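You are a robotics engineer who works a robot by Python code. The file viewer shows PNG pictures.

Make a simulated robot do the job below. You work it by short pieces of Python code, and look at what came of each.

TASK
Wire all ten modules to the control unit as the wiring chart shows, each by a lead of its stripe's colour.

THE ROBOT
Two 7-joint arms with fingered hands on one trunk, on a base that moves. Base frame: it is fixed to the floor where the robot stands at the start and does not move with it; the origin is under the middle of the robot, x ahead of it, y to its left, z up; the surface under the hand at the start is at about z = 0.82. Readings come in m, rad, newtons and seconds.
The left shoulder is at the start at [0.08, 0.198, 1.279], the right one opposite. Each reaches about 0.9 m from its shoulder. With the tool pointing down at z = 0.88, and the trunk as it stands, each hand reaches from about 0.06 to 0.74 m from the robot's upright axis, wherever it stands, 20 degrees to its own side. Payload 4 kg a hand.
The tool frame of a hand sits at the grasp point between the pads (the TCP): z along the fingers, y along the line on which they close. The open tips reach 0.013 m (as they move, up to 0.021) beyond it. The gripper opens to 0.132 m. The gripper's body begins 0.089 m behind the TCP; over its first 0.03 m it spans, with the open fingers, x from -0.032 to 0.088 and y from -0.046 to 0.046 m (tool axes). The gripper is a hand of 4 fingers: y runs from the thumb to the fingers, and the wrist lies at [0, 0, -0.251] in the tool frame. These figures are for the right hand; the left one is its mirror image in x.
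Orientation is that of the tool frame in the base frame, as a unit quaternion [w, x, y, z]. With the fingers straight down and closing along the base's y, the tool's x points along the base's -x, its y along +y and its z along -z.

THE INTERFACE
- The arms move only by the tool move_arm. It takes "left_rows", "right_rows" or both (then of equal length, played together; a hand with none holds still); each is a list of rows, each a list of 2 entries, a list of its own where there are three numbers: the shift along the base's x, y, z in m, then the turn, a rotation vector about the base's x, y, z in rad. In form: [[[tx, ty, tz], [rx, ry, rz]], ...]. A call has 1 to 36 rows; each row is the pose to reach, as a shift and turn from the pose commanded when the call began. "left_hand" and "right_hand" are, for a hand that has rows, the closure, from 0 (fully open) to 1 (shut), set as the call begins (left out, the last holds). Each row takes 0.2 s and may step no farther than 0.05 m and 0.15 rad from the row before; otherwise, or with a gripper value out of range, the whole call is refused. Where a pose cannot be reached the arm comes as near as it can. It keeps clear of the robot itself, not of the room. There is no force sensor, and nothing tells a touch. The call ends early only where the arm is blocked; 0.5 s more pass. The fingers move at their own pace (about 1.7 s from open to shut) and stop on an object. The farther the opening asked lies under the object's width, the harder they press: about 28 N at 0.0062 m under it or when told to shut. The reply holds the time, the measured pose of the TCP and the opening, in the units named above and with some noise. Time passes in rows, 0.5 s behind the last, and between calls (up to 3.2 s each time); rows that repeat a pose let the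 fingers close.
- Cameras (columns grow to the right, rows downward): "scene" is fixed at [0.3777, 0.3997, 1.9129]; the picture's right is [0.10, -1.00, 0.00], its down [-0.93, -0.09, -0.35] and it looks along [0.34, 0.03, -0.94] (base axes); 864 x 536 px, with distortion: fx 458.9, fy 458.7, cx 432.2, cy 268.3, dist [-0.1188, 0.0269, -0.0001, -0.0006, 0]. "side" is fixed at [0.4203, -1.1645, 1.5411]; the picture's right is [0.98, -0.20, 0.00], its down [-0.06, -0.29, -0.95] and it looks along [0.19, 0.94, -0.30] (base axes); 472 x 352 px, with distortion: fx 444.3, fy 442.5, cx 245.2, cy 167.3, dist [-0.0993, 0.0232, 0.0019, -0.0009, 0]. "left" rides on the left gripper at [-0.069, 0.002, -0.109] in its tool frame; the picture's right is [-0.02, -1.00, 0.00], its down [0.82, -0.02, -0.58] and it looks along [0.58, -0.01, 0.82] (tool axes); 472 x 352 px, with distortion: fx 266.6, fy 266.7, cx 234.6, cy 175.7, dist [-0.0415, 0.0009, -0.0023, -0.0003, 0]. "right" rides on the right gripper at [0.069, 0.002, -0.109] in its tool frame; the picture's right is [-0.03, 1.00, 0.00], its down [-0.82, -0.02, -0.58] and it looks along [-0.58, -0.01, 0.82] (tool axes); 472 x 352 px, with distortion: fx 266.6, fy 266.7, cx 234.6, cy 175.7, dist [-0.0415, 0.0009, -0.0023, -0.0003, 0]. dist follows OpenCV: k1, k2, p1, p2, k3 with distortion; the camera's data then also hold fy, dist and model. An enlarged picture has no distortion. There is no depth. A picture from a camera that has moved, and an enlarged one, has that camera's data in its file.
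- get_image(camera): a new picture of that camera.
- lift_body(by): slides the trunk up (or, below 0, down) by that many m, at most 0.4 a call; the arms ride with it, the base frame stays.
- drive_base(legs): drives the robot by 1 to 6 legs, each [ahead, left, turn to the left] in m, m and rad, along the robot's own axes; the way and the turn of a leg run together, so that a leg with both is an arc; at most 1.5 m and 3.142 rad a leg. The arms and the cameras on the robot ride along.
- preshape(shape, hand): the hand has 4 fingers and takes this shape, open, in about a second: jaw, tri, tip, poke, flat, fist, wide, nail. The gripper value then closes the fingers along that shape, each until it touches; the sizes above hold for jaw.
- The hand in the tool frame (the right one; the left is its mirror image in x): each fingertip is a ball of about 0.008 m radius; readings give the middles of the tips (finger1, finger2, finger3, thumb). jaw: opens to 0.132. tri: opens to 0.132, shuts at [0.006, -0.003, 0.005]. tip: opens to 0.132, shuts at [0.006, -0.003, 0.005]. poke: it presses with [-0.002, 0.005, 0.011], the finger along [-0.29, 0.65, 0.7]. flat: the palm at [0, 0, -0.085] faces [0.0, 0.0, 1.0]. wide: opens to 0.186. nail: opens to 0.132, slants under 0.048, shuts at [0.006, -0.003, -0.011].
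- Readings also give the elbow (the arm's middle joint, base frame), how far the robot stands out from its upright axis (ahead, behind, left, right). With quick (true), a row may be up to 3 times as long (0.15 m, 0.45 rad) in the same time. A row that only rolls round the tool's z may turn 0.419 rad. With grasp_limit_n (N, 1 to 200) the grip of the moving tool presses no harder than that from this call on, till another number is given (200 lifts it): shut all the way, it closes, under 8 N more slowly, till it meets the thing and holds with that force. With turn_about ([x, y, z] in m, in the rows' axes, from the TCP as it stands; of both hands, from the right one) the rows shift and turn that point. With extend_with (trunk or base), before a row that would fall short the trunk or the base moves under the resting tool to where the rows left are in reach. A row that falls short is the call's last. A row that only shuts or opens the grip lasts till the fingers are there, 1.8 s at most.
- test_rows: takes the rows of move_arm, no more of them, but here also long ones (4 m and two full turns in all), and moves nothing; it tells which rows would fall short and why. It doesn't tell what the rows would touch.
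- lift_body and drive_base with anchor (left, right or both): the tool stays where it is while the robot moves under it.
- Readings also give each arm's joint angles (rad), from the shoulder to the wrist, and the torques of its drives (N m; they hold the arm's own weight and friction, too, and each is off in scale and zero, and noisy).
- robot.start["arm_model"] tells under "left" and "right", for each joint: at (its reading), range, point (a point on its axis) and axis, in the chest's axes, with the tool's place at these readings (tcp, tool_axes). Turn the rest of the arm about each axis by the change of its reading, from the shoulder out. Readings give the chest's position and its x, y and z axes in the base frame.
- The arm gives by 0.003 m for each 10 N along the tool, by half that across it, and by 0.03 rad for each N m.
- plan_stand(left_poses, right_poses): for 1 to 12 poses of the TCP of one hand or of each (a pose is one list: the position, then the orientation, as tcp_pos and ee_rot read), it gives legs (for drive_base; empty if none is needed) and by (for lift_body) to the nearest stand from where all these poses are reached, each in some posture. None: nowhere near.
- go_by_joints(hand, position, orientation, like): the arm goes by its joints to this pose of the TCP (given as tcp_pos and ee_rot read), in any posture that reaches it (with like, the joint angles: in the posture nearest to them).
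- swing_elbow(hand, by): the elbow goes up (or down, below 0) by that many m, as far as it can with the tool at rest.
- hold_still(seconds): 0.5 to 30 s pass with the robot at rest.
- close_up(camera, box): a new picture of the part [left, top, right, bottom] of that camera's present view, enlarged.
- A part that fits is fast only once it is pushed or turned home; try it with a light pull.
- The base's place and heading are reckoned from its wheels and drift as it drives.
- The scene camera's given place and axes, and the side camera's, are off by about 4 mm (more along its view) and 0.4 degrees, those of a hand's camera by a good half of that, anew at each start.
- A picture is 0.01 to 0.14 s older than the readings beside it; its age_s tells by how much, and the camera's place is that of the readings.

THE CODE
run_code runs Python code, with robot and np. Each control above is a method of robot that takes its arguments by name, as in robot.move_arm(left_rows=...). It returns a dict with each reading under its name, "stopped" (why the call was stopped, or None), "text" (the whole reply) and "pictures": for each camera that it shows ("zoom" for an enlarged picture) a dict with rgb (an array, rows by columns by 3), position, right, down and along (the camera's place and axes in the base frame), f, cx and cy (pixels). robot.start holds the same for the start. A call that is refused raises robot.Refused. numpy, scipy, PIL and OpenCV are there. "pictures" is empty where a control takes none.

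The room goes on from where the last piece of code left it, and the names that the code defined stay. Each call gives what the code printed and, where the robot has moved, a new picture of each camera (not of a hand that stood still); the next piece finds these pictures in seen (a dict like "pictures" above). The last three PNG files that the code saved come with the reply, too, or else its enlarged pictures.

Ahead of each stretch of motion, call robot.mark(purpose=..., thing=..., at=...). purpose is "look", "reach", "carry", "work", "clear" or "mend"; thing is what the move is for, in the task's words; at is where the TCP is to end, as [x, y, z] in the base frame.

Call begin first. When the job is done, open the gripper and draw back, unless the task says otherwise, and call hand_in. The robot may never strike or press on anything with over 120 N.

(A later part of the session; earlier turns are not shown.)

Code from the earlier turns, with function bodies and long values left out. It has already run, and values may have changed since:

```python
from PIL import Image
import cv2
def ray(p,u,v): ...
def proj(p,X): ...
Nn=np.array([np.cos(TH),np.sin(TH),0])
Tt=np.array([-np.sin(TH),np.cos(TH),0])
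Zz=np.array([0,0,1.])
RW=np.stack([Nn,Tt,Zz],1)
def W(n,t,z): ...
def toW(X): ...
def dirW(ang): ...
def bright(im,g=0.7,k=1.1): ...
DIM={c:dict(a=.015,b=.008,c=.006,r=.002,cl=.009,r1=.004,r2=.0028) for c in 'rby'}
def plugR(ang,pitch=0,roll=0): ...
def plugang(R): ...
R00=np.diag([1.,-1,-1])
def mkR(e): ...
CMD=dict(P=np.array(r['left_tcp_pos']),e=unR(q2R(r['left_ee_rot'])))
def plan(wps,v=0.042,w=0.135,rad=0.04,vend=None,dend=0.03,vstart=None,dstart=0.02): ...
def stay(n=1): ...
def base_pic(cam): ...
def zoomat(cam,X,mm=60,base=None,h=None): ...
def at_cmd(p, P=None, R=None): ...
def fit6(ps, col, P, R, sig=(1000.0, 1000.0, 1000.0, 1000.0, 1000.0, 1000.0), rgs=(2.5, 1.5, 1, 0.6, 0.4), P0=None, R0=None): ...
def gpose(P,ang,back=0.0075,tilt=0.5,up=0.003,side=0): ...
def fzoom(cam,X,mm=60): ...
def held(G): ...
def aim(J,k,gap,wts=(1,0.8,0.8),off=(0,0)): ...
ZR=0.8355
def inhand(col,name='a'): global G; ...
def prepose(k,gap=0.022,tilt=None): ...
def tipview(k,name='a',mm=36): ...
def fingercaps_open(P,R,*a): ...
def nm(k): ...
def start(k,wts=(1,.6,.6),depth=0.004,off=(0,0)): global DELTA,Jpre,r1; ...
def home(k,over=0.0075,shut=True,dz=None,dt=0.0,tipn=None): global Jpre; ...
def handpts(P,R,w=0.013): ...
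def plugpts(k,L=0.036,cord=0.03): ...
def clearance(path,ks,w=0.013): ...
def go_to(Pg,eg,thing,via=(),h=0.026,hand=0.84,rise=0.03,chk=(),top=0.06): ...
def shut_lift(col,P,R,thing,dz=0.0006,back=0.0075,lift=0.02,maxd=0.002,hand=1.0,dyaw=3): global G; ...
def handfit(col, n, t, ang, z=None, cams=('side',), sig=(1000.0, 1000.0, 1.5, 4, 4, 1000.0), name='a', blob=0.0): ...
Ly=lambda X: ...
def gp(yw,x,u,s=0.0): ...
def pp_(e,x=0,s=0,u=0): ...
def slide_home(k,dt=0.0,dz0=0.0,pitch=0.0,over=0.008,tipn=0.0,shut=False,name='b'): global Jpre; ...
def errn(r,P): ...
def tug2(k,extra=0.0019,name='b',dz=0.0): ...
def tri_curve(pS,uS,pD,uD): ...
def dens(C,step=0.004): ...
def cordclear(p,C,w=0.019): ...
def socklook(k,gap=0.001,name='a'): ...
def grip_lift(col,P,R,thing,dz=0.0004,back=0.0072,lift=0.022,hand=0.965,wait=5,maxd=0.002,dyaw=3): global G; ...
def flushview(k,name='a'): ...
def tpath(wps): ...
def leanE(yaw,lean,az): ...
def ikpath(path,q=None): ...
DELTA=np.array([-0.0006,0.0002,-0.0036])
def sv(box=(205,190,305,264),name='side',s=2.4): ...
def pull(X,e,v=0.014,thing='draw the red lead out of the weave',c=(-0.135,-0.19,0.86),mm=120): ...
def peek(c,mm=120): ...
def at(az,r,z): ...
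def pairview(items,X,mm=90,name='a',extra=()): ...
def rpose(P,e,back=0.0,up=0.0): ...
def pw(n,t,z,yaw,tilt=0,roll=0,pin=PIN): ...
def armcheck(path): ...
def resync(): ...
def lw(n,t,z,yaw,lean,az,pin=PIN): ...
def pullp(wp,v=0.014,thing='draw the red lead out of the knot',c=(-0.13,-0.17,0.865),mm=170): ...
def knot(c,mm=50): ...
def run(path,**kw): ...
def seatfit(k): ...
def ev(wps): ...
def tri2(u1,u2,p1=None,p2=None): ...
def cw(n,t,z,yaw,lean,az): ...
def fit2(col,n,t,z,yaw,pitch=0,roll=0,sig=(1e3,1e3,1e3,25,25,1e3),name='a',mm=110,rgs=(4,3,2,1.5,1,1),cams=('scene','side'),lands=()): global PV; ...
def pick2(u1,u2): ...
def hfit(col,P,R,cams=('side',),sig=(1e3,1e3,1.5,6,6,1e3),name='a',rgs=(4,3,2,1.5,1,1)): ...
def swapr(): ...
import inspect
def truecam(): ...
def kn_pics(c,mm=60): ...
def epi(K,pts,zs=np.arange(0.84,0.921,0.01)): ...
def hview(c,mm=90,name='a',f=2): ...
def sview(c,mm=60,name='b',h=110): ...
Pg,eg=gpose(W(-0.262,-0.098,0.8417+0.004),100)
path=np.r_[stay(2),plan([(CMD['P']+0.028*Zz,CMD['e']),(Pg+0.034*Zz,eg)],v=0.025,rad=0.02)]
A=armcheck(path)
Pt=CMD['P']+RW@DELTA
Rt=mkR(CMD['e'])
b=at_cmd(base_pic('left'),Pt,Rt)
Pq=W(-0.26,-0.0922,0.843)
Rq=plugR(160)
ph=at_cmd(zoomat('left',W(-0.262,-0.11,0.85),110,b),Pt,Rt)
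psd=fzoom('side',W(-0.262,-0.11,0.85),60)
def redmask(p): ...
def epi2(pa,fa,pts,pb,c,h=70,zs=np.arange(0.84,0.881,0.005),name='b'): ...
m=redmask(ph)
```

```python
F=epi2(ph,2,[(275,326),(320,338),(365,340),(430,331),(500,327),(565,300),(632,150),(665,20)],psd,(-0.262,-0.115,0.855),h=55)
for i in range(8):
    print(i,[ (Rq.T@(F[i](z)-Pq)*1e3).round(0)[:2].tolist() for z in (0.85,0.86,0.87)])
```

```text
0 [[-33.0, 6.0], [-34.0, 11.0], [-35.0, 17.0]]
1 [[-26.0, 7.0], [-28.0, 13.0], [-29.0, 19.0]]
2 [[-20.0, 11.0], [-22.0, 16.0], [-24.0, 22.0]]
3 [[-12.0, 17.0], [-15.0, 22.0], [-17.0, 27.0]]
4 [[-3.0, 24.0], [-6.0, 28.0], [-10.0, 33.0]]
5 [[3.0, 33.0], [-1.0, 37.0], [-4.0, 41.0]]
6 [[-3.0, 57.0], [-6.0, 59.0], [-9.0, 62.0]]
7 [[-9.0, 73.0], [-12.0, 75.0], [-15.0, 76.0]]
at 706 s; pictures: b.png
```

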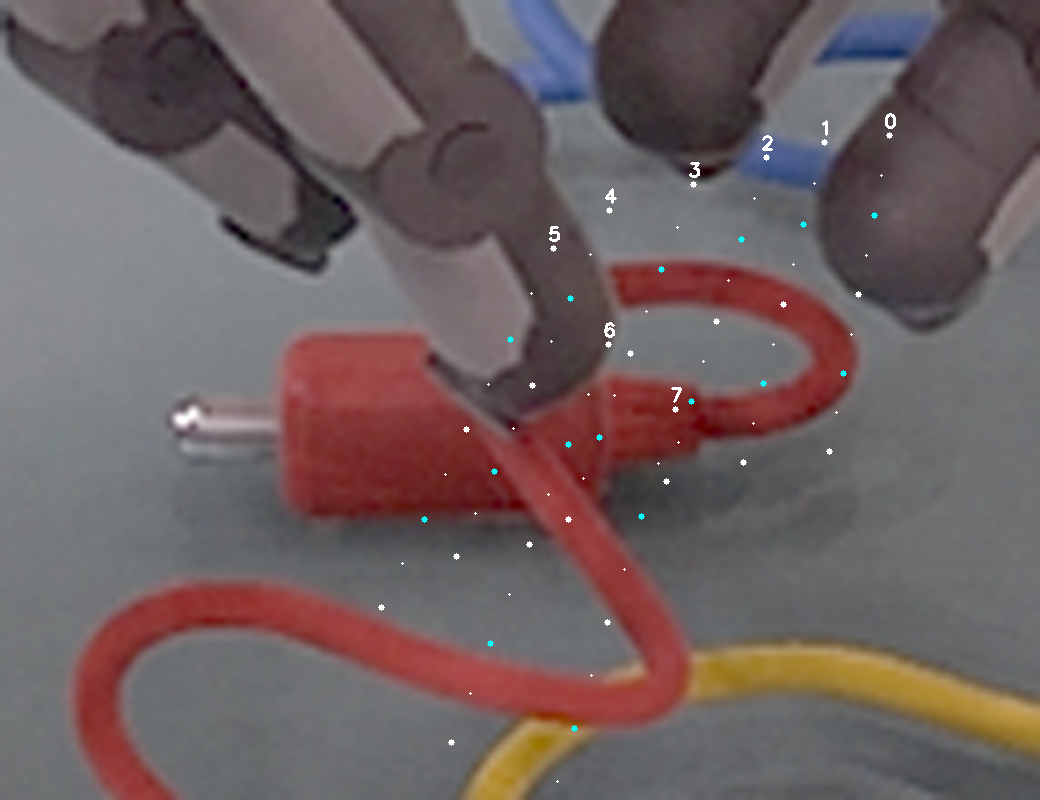

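```python
Pc=W(-0.26,-0.0922,ZR+0.0066)-RW@DELTA
Pg,eg=gpose(Pc,160,back=0.006,up=0.0022);print(toW(Pg))
path=plan([(Pg+0.036*Zz+0.004*dirW(160),eg),(Pg+0.012*Zz+0.003*dirW(160),eg),(Pg+0.0005*Zz,eg)],v=0.02,rad=0.01,vend=0.008,dend=0.015);print(len(path),armcheck(path)[:,0].min())
robot.mark(purpose='reach',thing='red plug for port 2',at=Pg.tolist())
r=run(path)
Pp,Rp=hfit('r',W(-0.26,-0.0922,0.8425),plugR(160),cams=('side',),sig=(1e3,1e3,1.5,20,6,1e3))
hview((-0.255,-0.098,0.845),120,name='b')
```

```text
[-0.2377 -0.1005  0.8535]
13 -0.02878715001782725
t 708.9 stop None W [-0.2361 -0.0999  0.8557] e [159.88   0.7   -0.18] err mm [1.55 0.62 1.67] w 0.0217 q [-0.021, -0.616, 1.351, 0.752, 0.565, -1.808, 2.257] cz 1.4069
[-0.2611 -0.0856  0.8391] [129.   28.2 -25. ] {'med': 1.21, 'n': 34, 'sd': [0.34, 0.25, 0.53, 12.69, 4.15, 3.52]}
pinch in plug [-7.17 -3.95  8.95]
at 709 s; pictures: scene, left, side, a.png, b.png
```

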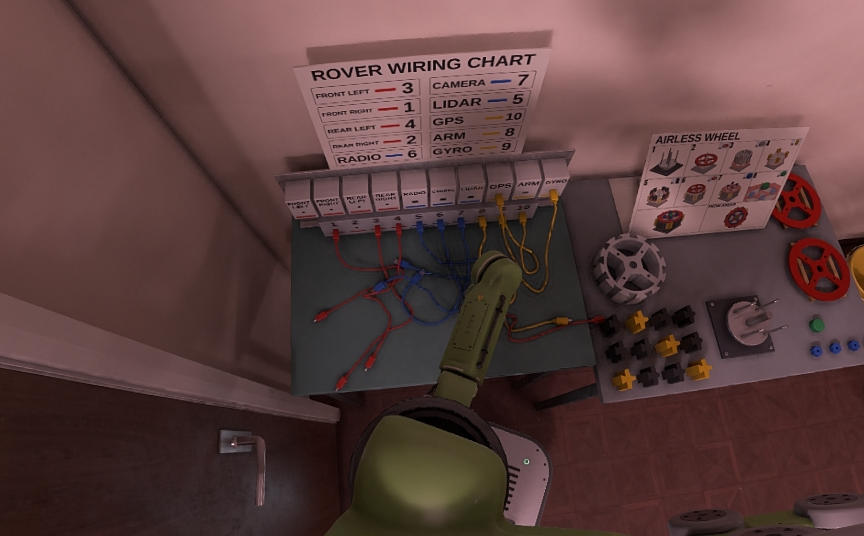

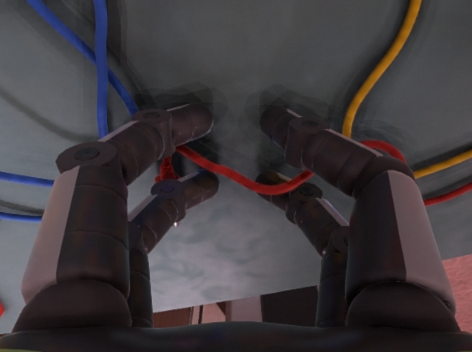

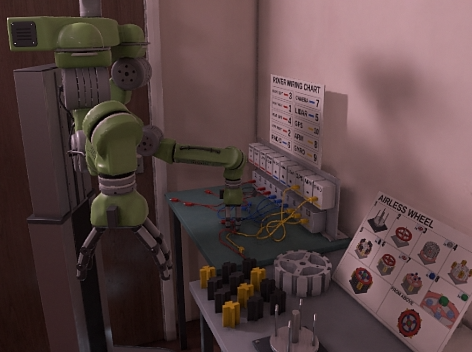

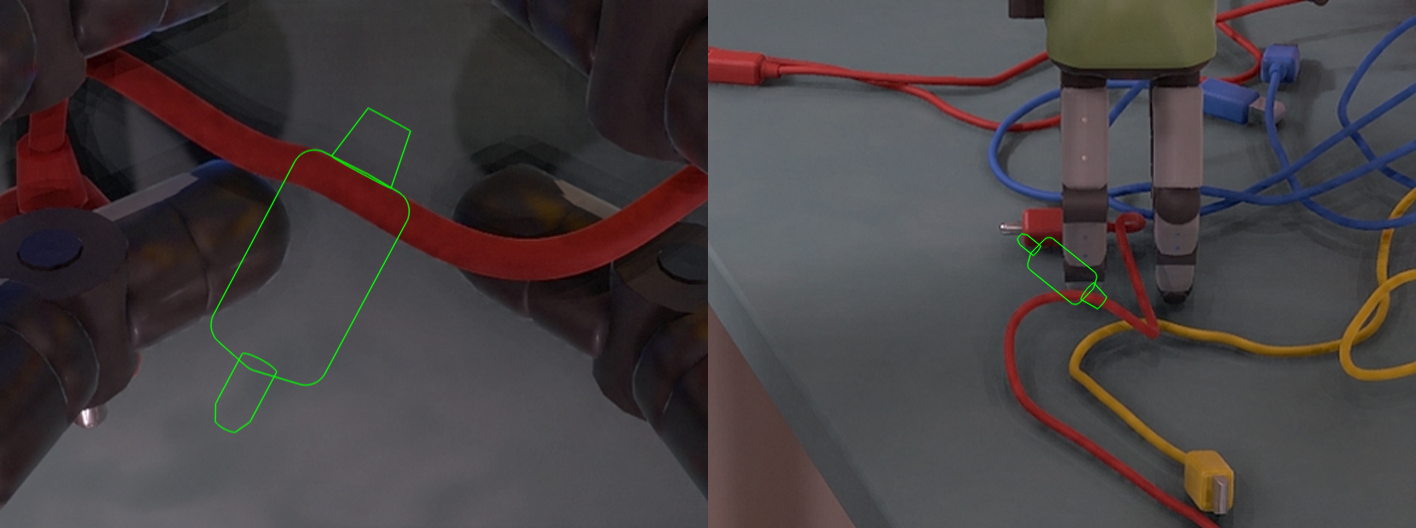

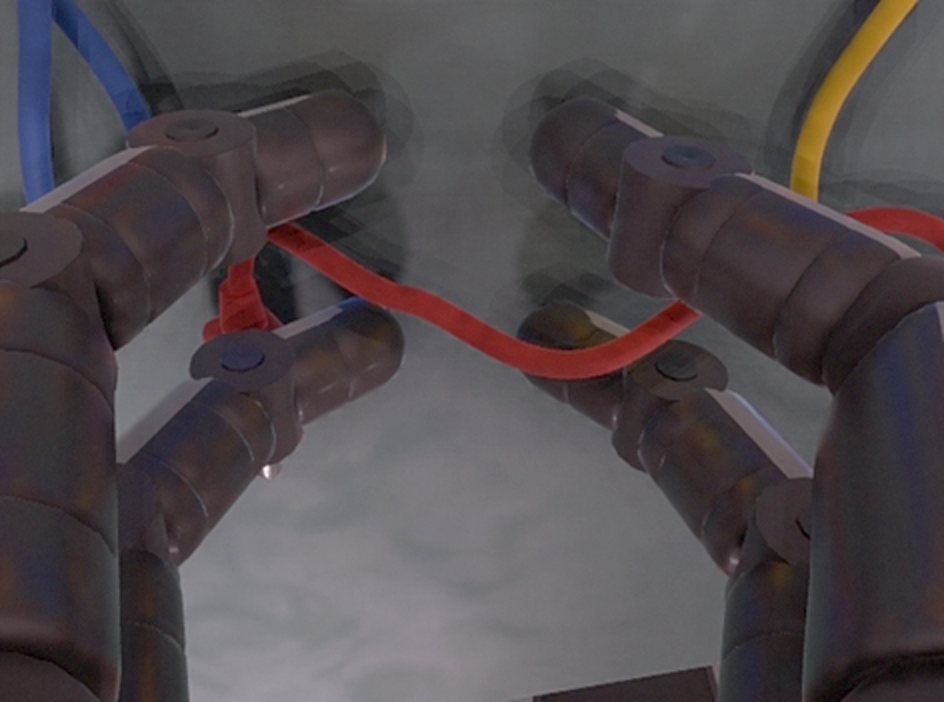

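```python
A=CMD['P'].copy();e=CMD['e'].copy()
robot.mark(purpose='mend',thing='red plug for port 2',at=(A+0.04*Zz+0.02*dirW(70)).tolist())
r=run(plan([(A+0.03*Zz,e),(A+0.042*Zz+0.02*dirW(70),e)],v=0.02,rad=0.01))
hview((-0.25,-0.075,0.845),130,name='a');sview((-0.26,-0.09,0.855),h=110)
```

```text
t 710.3 stop None W [-0.2291 -0.0803  0.8966] e [159.88   0.69   0.05] err mm [1.78 1.43 0.57] w 0.0218 q [0.042, -0.7, 1.473, 0.799, 0.627, -1.929, 2.251] cz 1.406
at 710 s; pictures: scene, left, side, a.png, b.png
```

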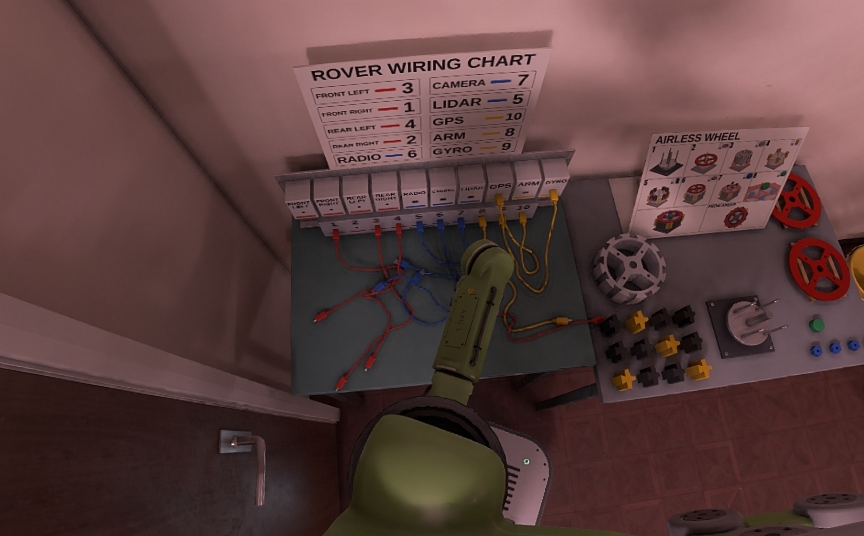

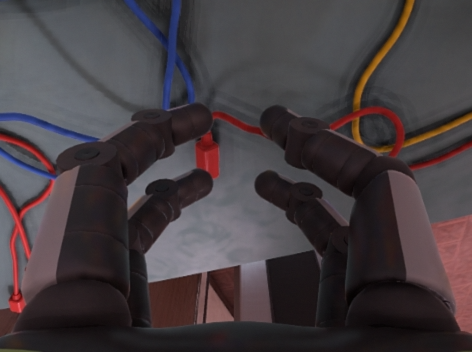

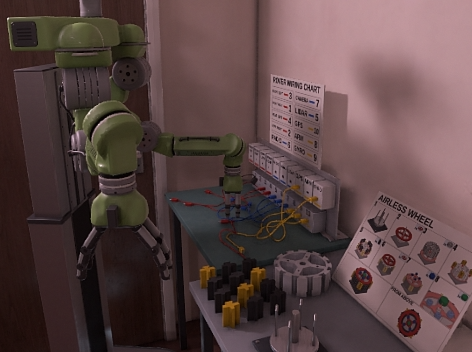

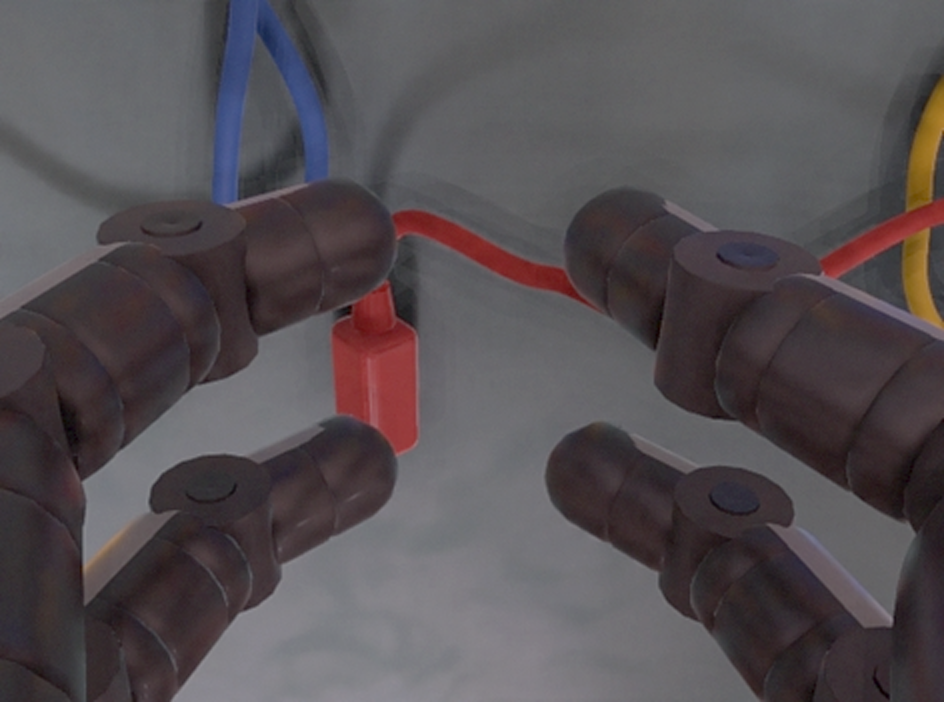

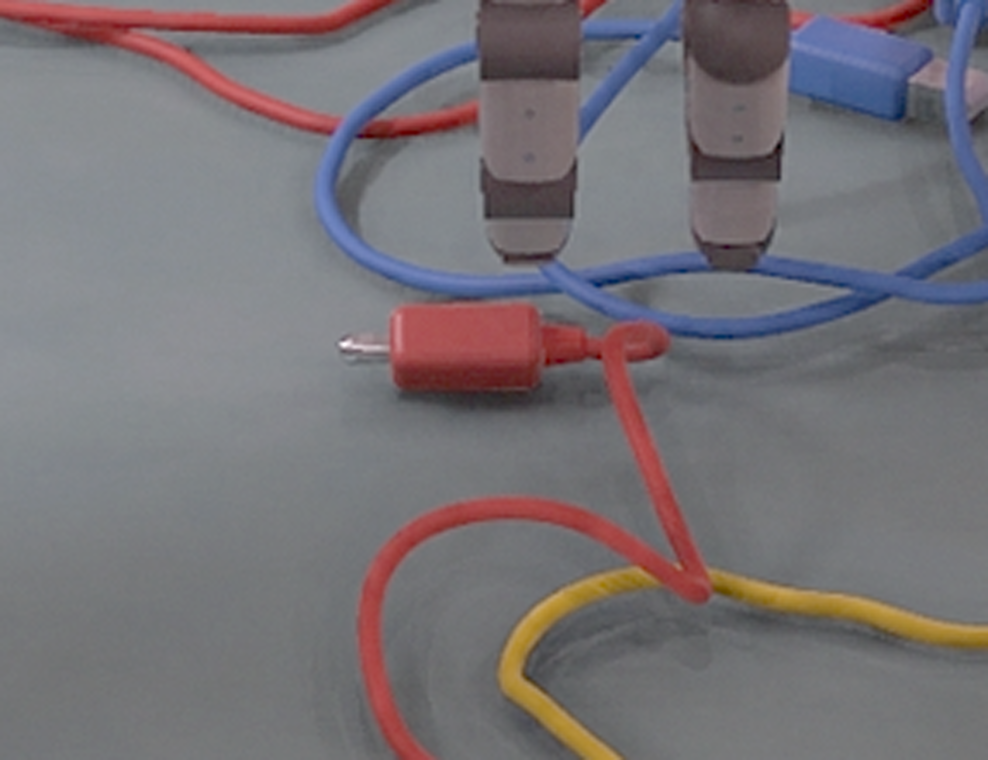

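```python
Pp,Rp=hfit('r',W(-0.253,-0.062,0.845),plugR(162,0,-38),cams=('side',),sig=(1e3,1e3,3,30,6,1e3),name='c',rgs=(8,6,4,3,2,1.5,1,1))
Pq=Pp+RW@DELTA;Rq=plugR(plugang(Rp)[0])
Pt=CMD['P']+RW@DELTA;Rt=mkR(CMD['e']);b=at_cmd(base_pic('left'),Pt,Rt)
ph=at_cmd(zoomat('left',W(-0.215,-0.06,0.85),130,b),Pt,Rt);psd=fzoom('side',W(-0.215,-0.06,0.85),60)
Image.fromarray(cv2.resize(bright(ph['rgb'],.6),None,fx=2,fy=2,interpolation=cv2.INTER_CUBIC)).save('a.png')
```

```text
[-0.251  -0.0546  0.8455] [159.4  -0.6 -31.9] {'med': 0.48, 'n': 148, 'sd': [0.14, 0.07, 0.13, 1.44, 0.67, 0.39]}
pinch in plug [-10.78  33.21  19.09]
at 710 s; pictures: c.png, a.png
```

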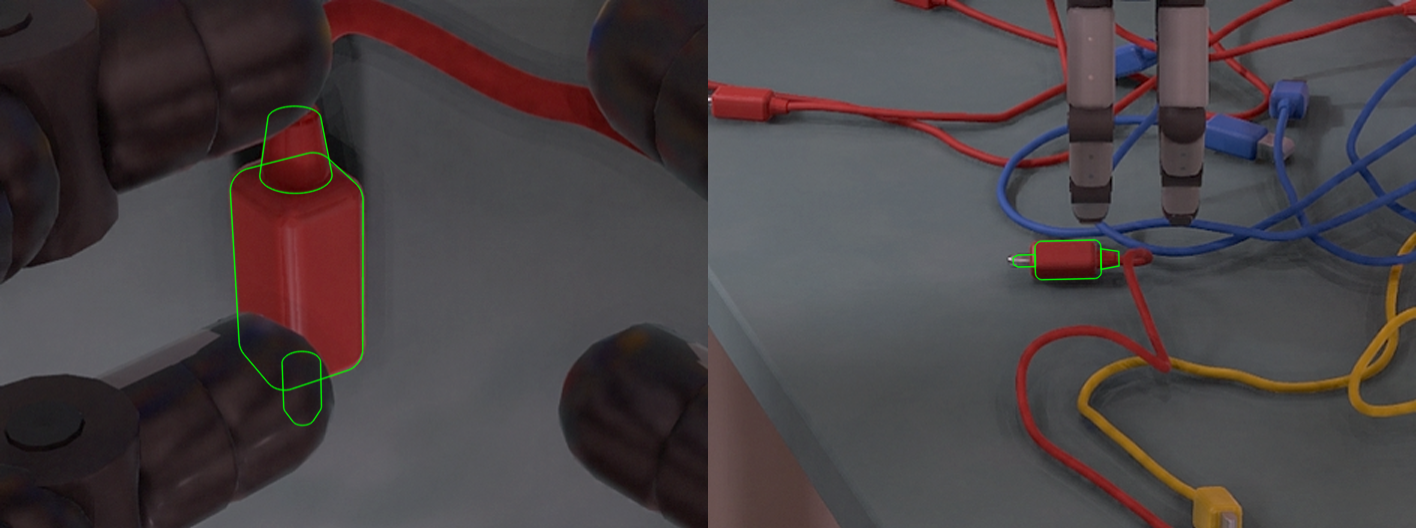

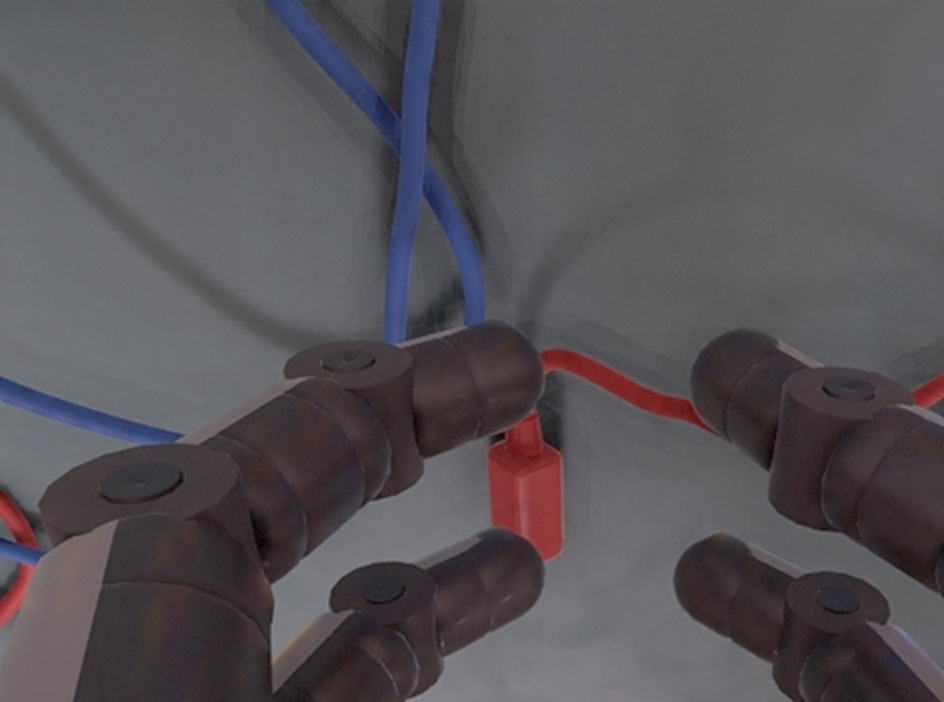

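```python
Pc=Pp.copy();Pc[2]=ZR+0.0066-DELTA[2]
for tl in (0.5,2.0):
    Pg,eg=gpose(Pc,159.5,back=0.008,up=0.0018+(tl-0.5)*0.0006,tilt=tl)
    path=plan([(Pg+0.03*Zz,eg),(Pg,eg)],v=0.02,rad=0.01,vend=0.008,dend=0.015);A=armcheck(path);print(tl,toW(Pg),A[:,0].min(),A[-1])
print(armcheck(stay(1)))
```

```text
0.5 [-0.2268 -0.0639  0.8531] -0.03009712300174923 [-0.0217  0.1863 -0.1351]
2.0 [-0.2267 -0.0639  0.8536] -0.02950421312330348 [-0.0178  0.1867 -0.1379]
[[-0.0302  0.1911 -0.1288]]
at 710 s; pictures: none, as the robot has not moved
```

```python
Pg,eg=gpose(Pc,159.5,back=0.008,up=0.0018,tilt=0.5);Pg=Pg-0.001*Nn-0.001*Tt
path=plan([(Pg+0.024*Zz,eg),(Pg+0.0003*Zz,eg)],v=0.018,rad=0.01,vend=0.008,dend=0.015)
robot.mark(purpose='reach',thing='red plug for port 2',at=Pg.tolist())
r=run(path,hand=0.835)
Pp,Rp=hfit('r',W(-0.251,-0.0546,0.8445),plugR(159.4,0,-30),cams=(),sig=(1e3,1e3,1.5,30,6,1e3))
hview((-0.24,-0.06,0.845),120,name='b')
```

```text
t 711.8 stop None W [-0.2271 -0.0633  0.8557] e [159.88   0.69  -0.06] err mm [0.76 1.58 2.27] w 0.0218 q [0.089, -0.644, 1.354, 0.773, 0.564, -1.803, 2.143] cz 1.406
[-0.2516 -0.054   0.8432] [159.5   1.1 -32.8] {'med': 0.36, 'n': 126, 'sd': [0.36, 0.13, 0.46, 1.46, 0.74, 0.46]}
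pinch in plug [-8.19  0.91  1.56]
at 712 s; pictures: scene, left, side, a.png, b.png
```

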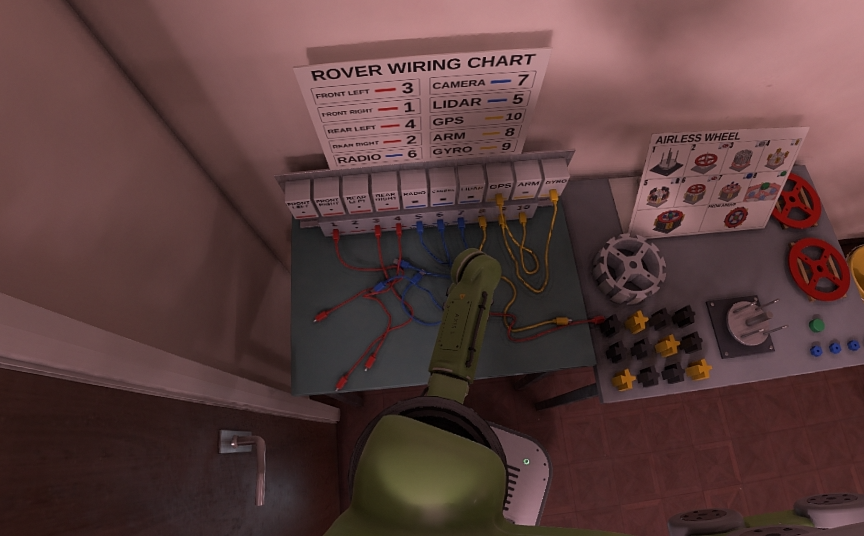

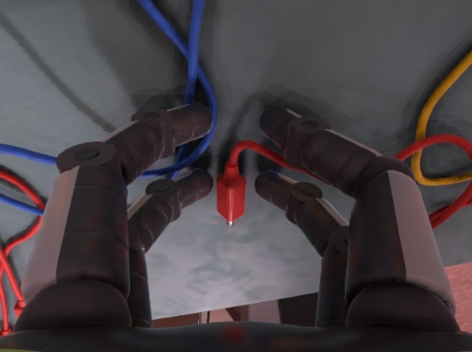

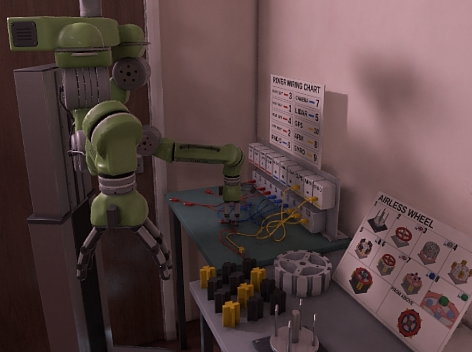

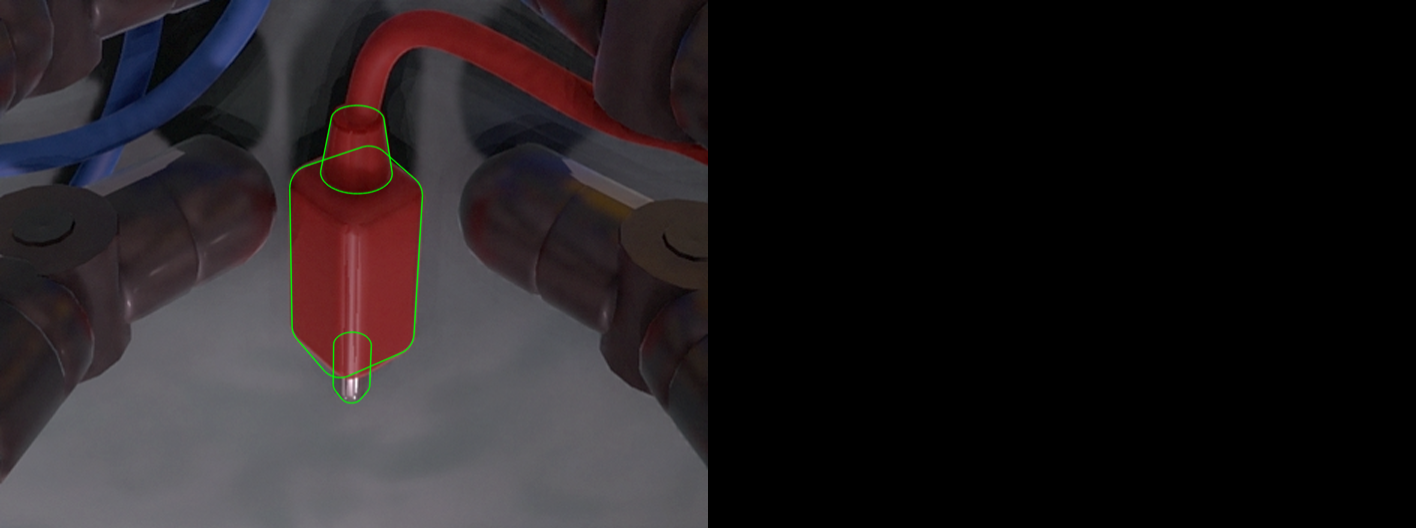

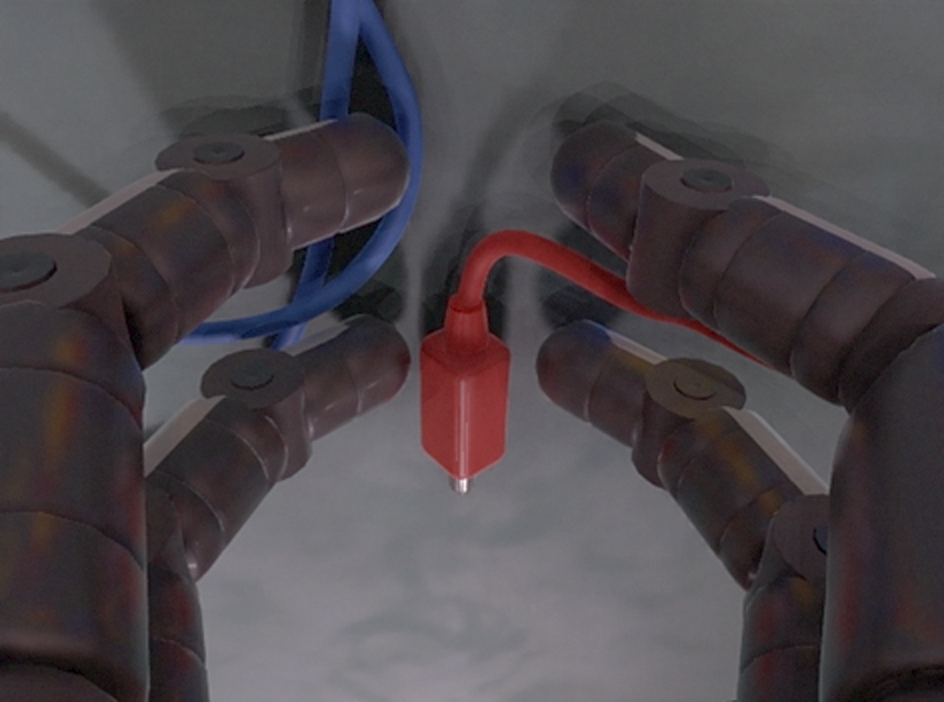

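```python
A=CMD['P']+0.0012*dirW(69.5)-0.0006*Zz;e=CMD['e'].copy()
r=run(np.array([np.r_[A,e]]*3),hand=0.935);print(r['left_fingertips'])
hview((-0.24,-0.06,0.845),100,name='b');sview((-0.24,-0.06,0.85),h=80,name='a')
```

```text
t 712.9 stop None W [-0.2258 -0.0621  0.8528] e [159.88   0.81  -0.05] err mm [ 1.59  1.64 -0.03] w 0.0104 q [0.093, -0.641, 1.349, 0.771, 0.562, -1.801, 2.138] cz 1.4059
[[-0.018, 0.0041, 0.0011], [0.0182, 0.0122, 0.0035], [0.0177, -0.0115, 0.0035], [-0.0183, -0.0054, 0.0014]]
at 713 s; pictures: scene, left, side, b.png, a.png
```

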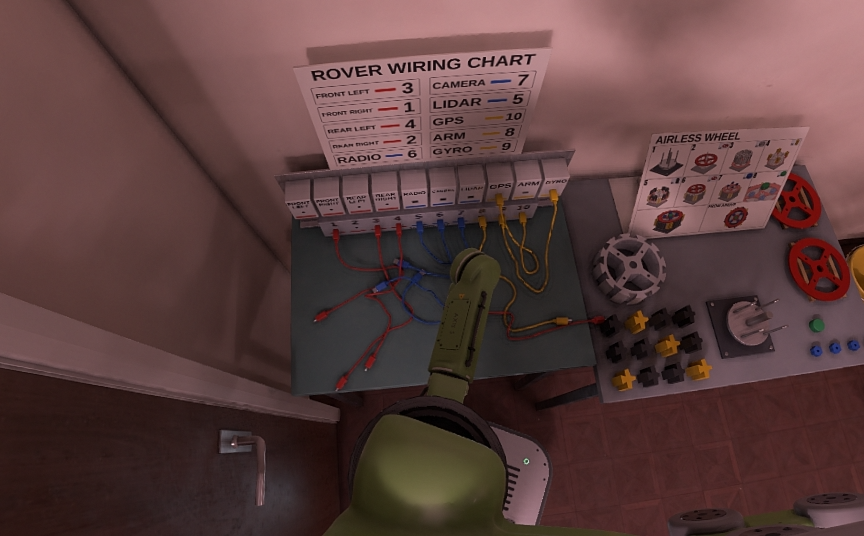

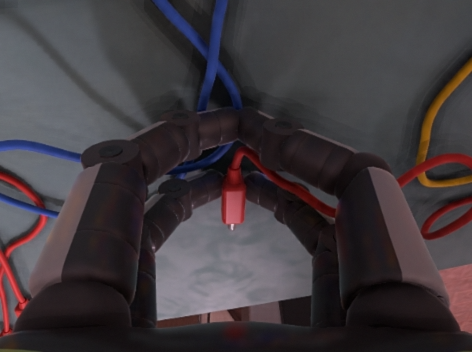

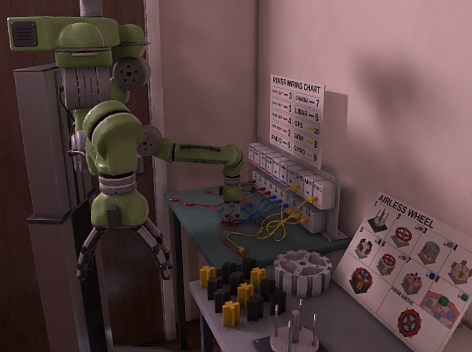

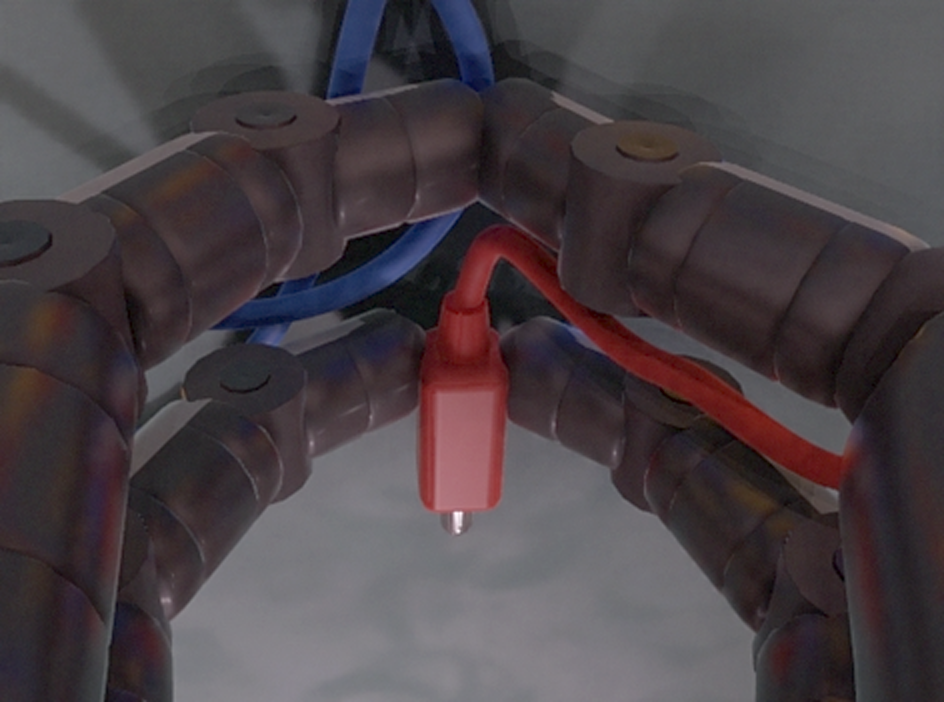

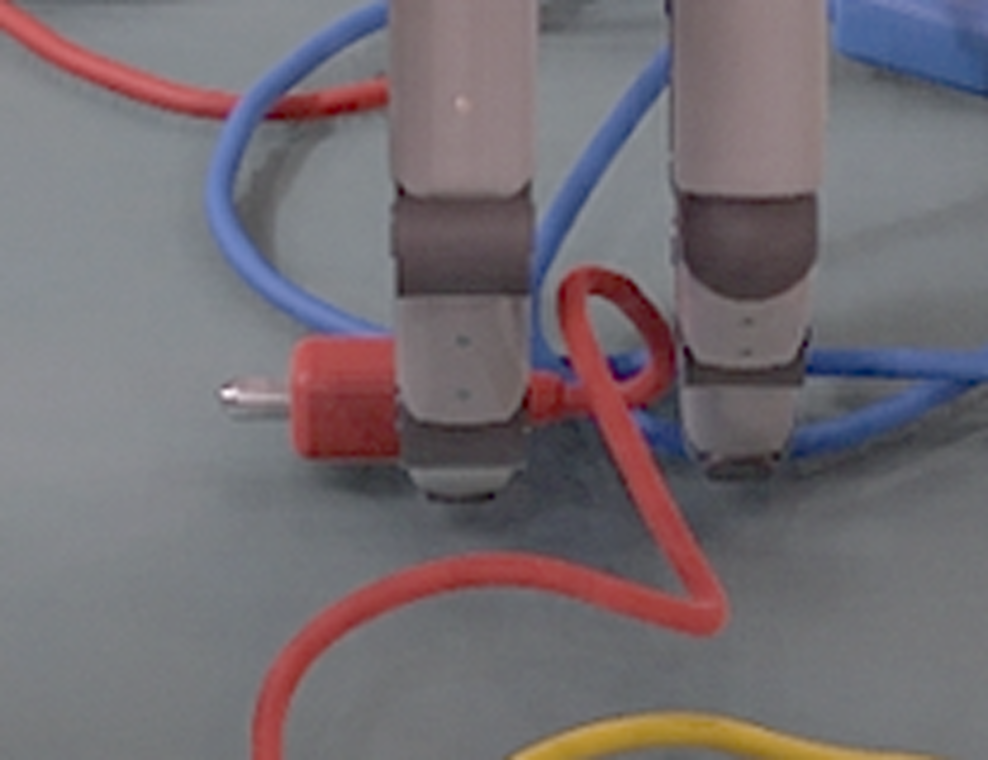

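```python
A=CMD['P'].copy();e=CMD['e'].copy()
robot.mark(purpose='carry',thing='red plug to port 2',at=(A+0.016*Zz).tolist())
r=run(np.array([np.r_[A+u*0.016*Zz,e] for u in (0.25,0.65,1)]));print(r['left_fingertips'])
hview((-0.24,-0.06,0.855),100,name='b');sview((-0.24,-0.06,0.855),h=80,name='a')
```

```text
t 714.0 stop None W [-0.2269 -0.0632  0.8691] e [159.88   0.69  -0.06] err mm [0.56 0.52 0.27] w 0.0084 q [0.093, -0.67, 1.398, 0.787, 0.585, -1.847, 2.161] cz 1.406
[[-0.0182, 0.0129, 0.0052], [0.0181, 0.0126, 0.0055], [0.0172, -0.0139, 0.0064], [-0.0176, -0.0124, 0.0055]]
at 714 s; pictures: scene, left, side, b.png, a.png
```

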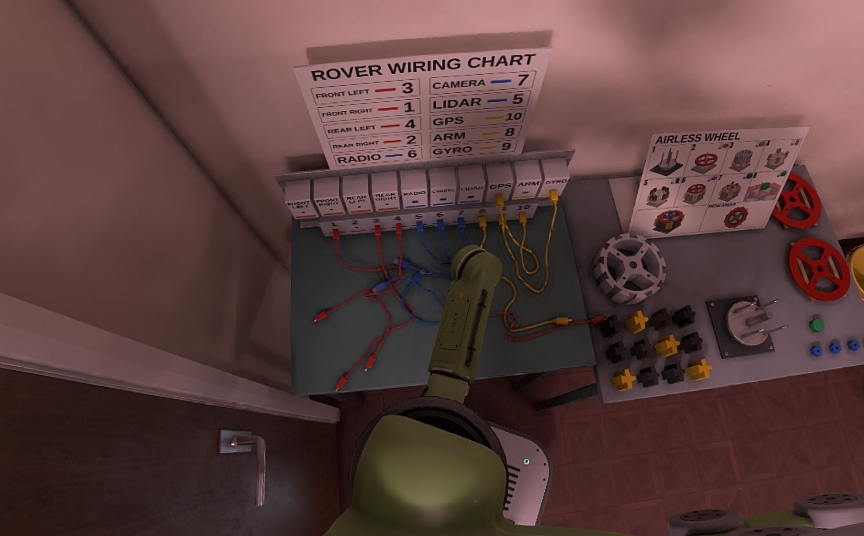

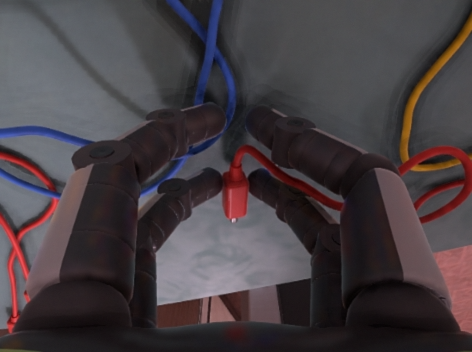

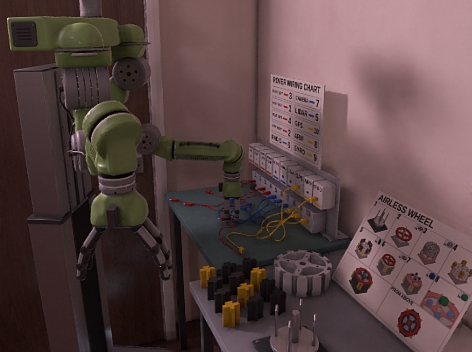

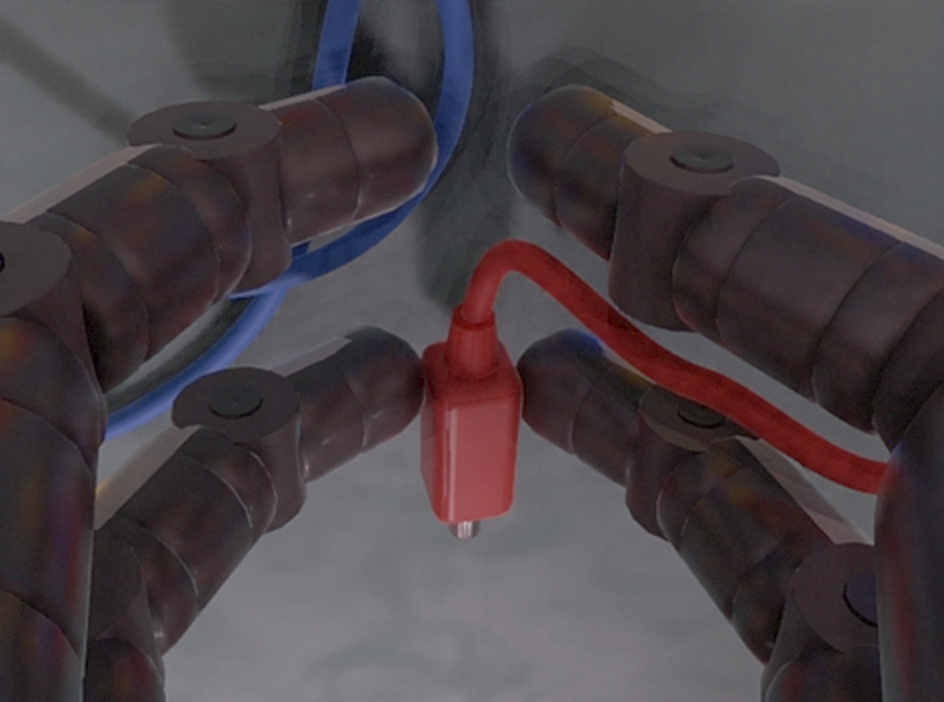

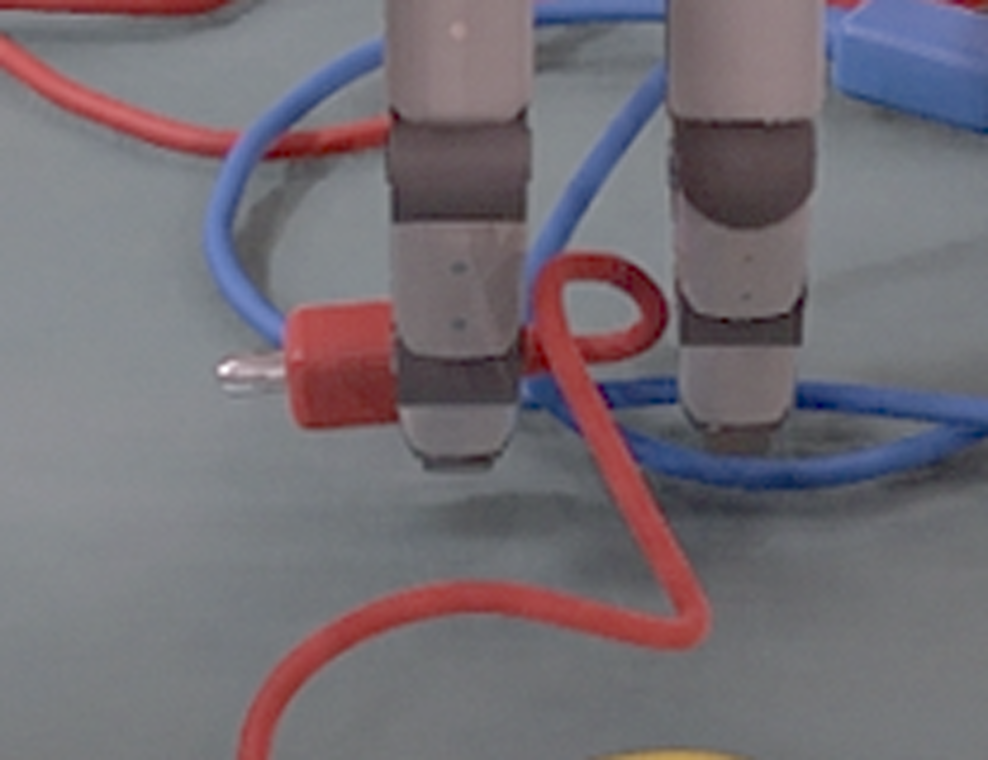

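```python
A=CMD['P'].copy();e=CMD['e'].copy()
wps=[lw(-0.245,-0.056,0.89,157,6,150)]
r=run(np.r_[stay(1),plan(wps,v=0.014)],hand=0.985);print(r['left_fingertips'])
G=(np.array([0.026,0,0.0045]),mkR(CMD['e']).T@(mkR(CMD['e'])@R00.T))
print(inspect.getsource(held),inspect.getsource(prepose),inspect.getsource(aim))
inhand('r','a')
swapr();G0=G;inhand('r','b');swapr()
```

```text
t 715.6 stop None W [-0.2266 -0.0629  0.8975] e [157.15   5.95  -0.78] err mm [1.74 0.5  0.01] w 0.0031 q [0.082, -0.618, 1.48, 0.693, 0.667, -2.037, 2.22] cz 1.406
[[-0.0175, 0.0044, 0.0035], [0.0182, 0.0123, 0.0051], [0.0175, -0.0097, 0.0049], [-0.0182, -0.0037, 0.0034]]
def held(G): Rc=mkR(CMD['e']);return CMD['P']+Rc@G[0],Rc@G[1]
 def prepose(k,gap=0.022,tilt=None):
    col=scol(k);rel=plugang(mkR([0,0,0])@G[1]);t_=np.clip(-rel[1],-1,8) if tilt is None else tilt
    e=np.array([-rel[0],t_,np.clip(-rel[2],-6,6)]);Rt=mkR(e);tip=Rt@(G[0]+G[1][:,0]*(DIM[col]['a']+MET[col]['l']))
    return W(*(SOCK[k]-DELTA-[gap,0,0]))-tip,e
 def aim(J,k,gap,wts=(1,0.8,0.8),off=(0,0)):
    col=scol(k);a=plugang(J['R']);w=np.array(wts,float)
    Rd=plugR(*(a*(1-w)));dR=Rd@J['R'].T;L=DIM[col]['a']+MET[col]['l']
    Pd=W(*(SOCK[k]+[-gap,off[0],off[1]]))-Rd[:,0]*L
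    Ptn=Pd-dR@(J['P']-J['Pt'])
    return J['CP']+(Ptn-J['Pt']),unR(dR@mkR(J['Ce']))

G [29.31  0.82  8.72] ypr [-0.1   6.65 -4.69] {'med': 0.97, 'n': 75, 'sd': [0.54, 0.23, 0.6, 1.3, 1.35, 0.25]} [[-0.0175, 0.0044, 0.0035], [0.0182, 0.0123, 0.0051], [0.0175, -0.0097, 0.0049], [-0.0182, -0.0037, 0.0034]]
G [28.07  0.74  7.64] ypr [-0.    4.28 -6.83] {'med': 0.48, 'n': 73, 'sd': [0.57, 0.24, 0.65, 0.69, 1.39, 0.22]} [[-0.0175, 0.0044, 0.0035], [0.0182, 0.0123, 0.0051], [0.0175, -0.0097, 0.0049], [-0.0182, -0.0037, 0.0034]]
at 716 s; pictures: scene, left, side, a.png, b.png
```

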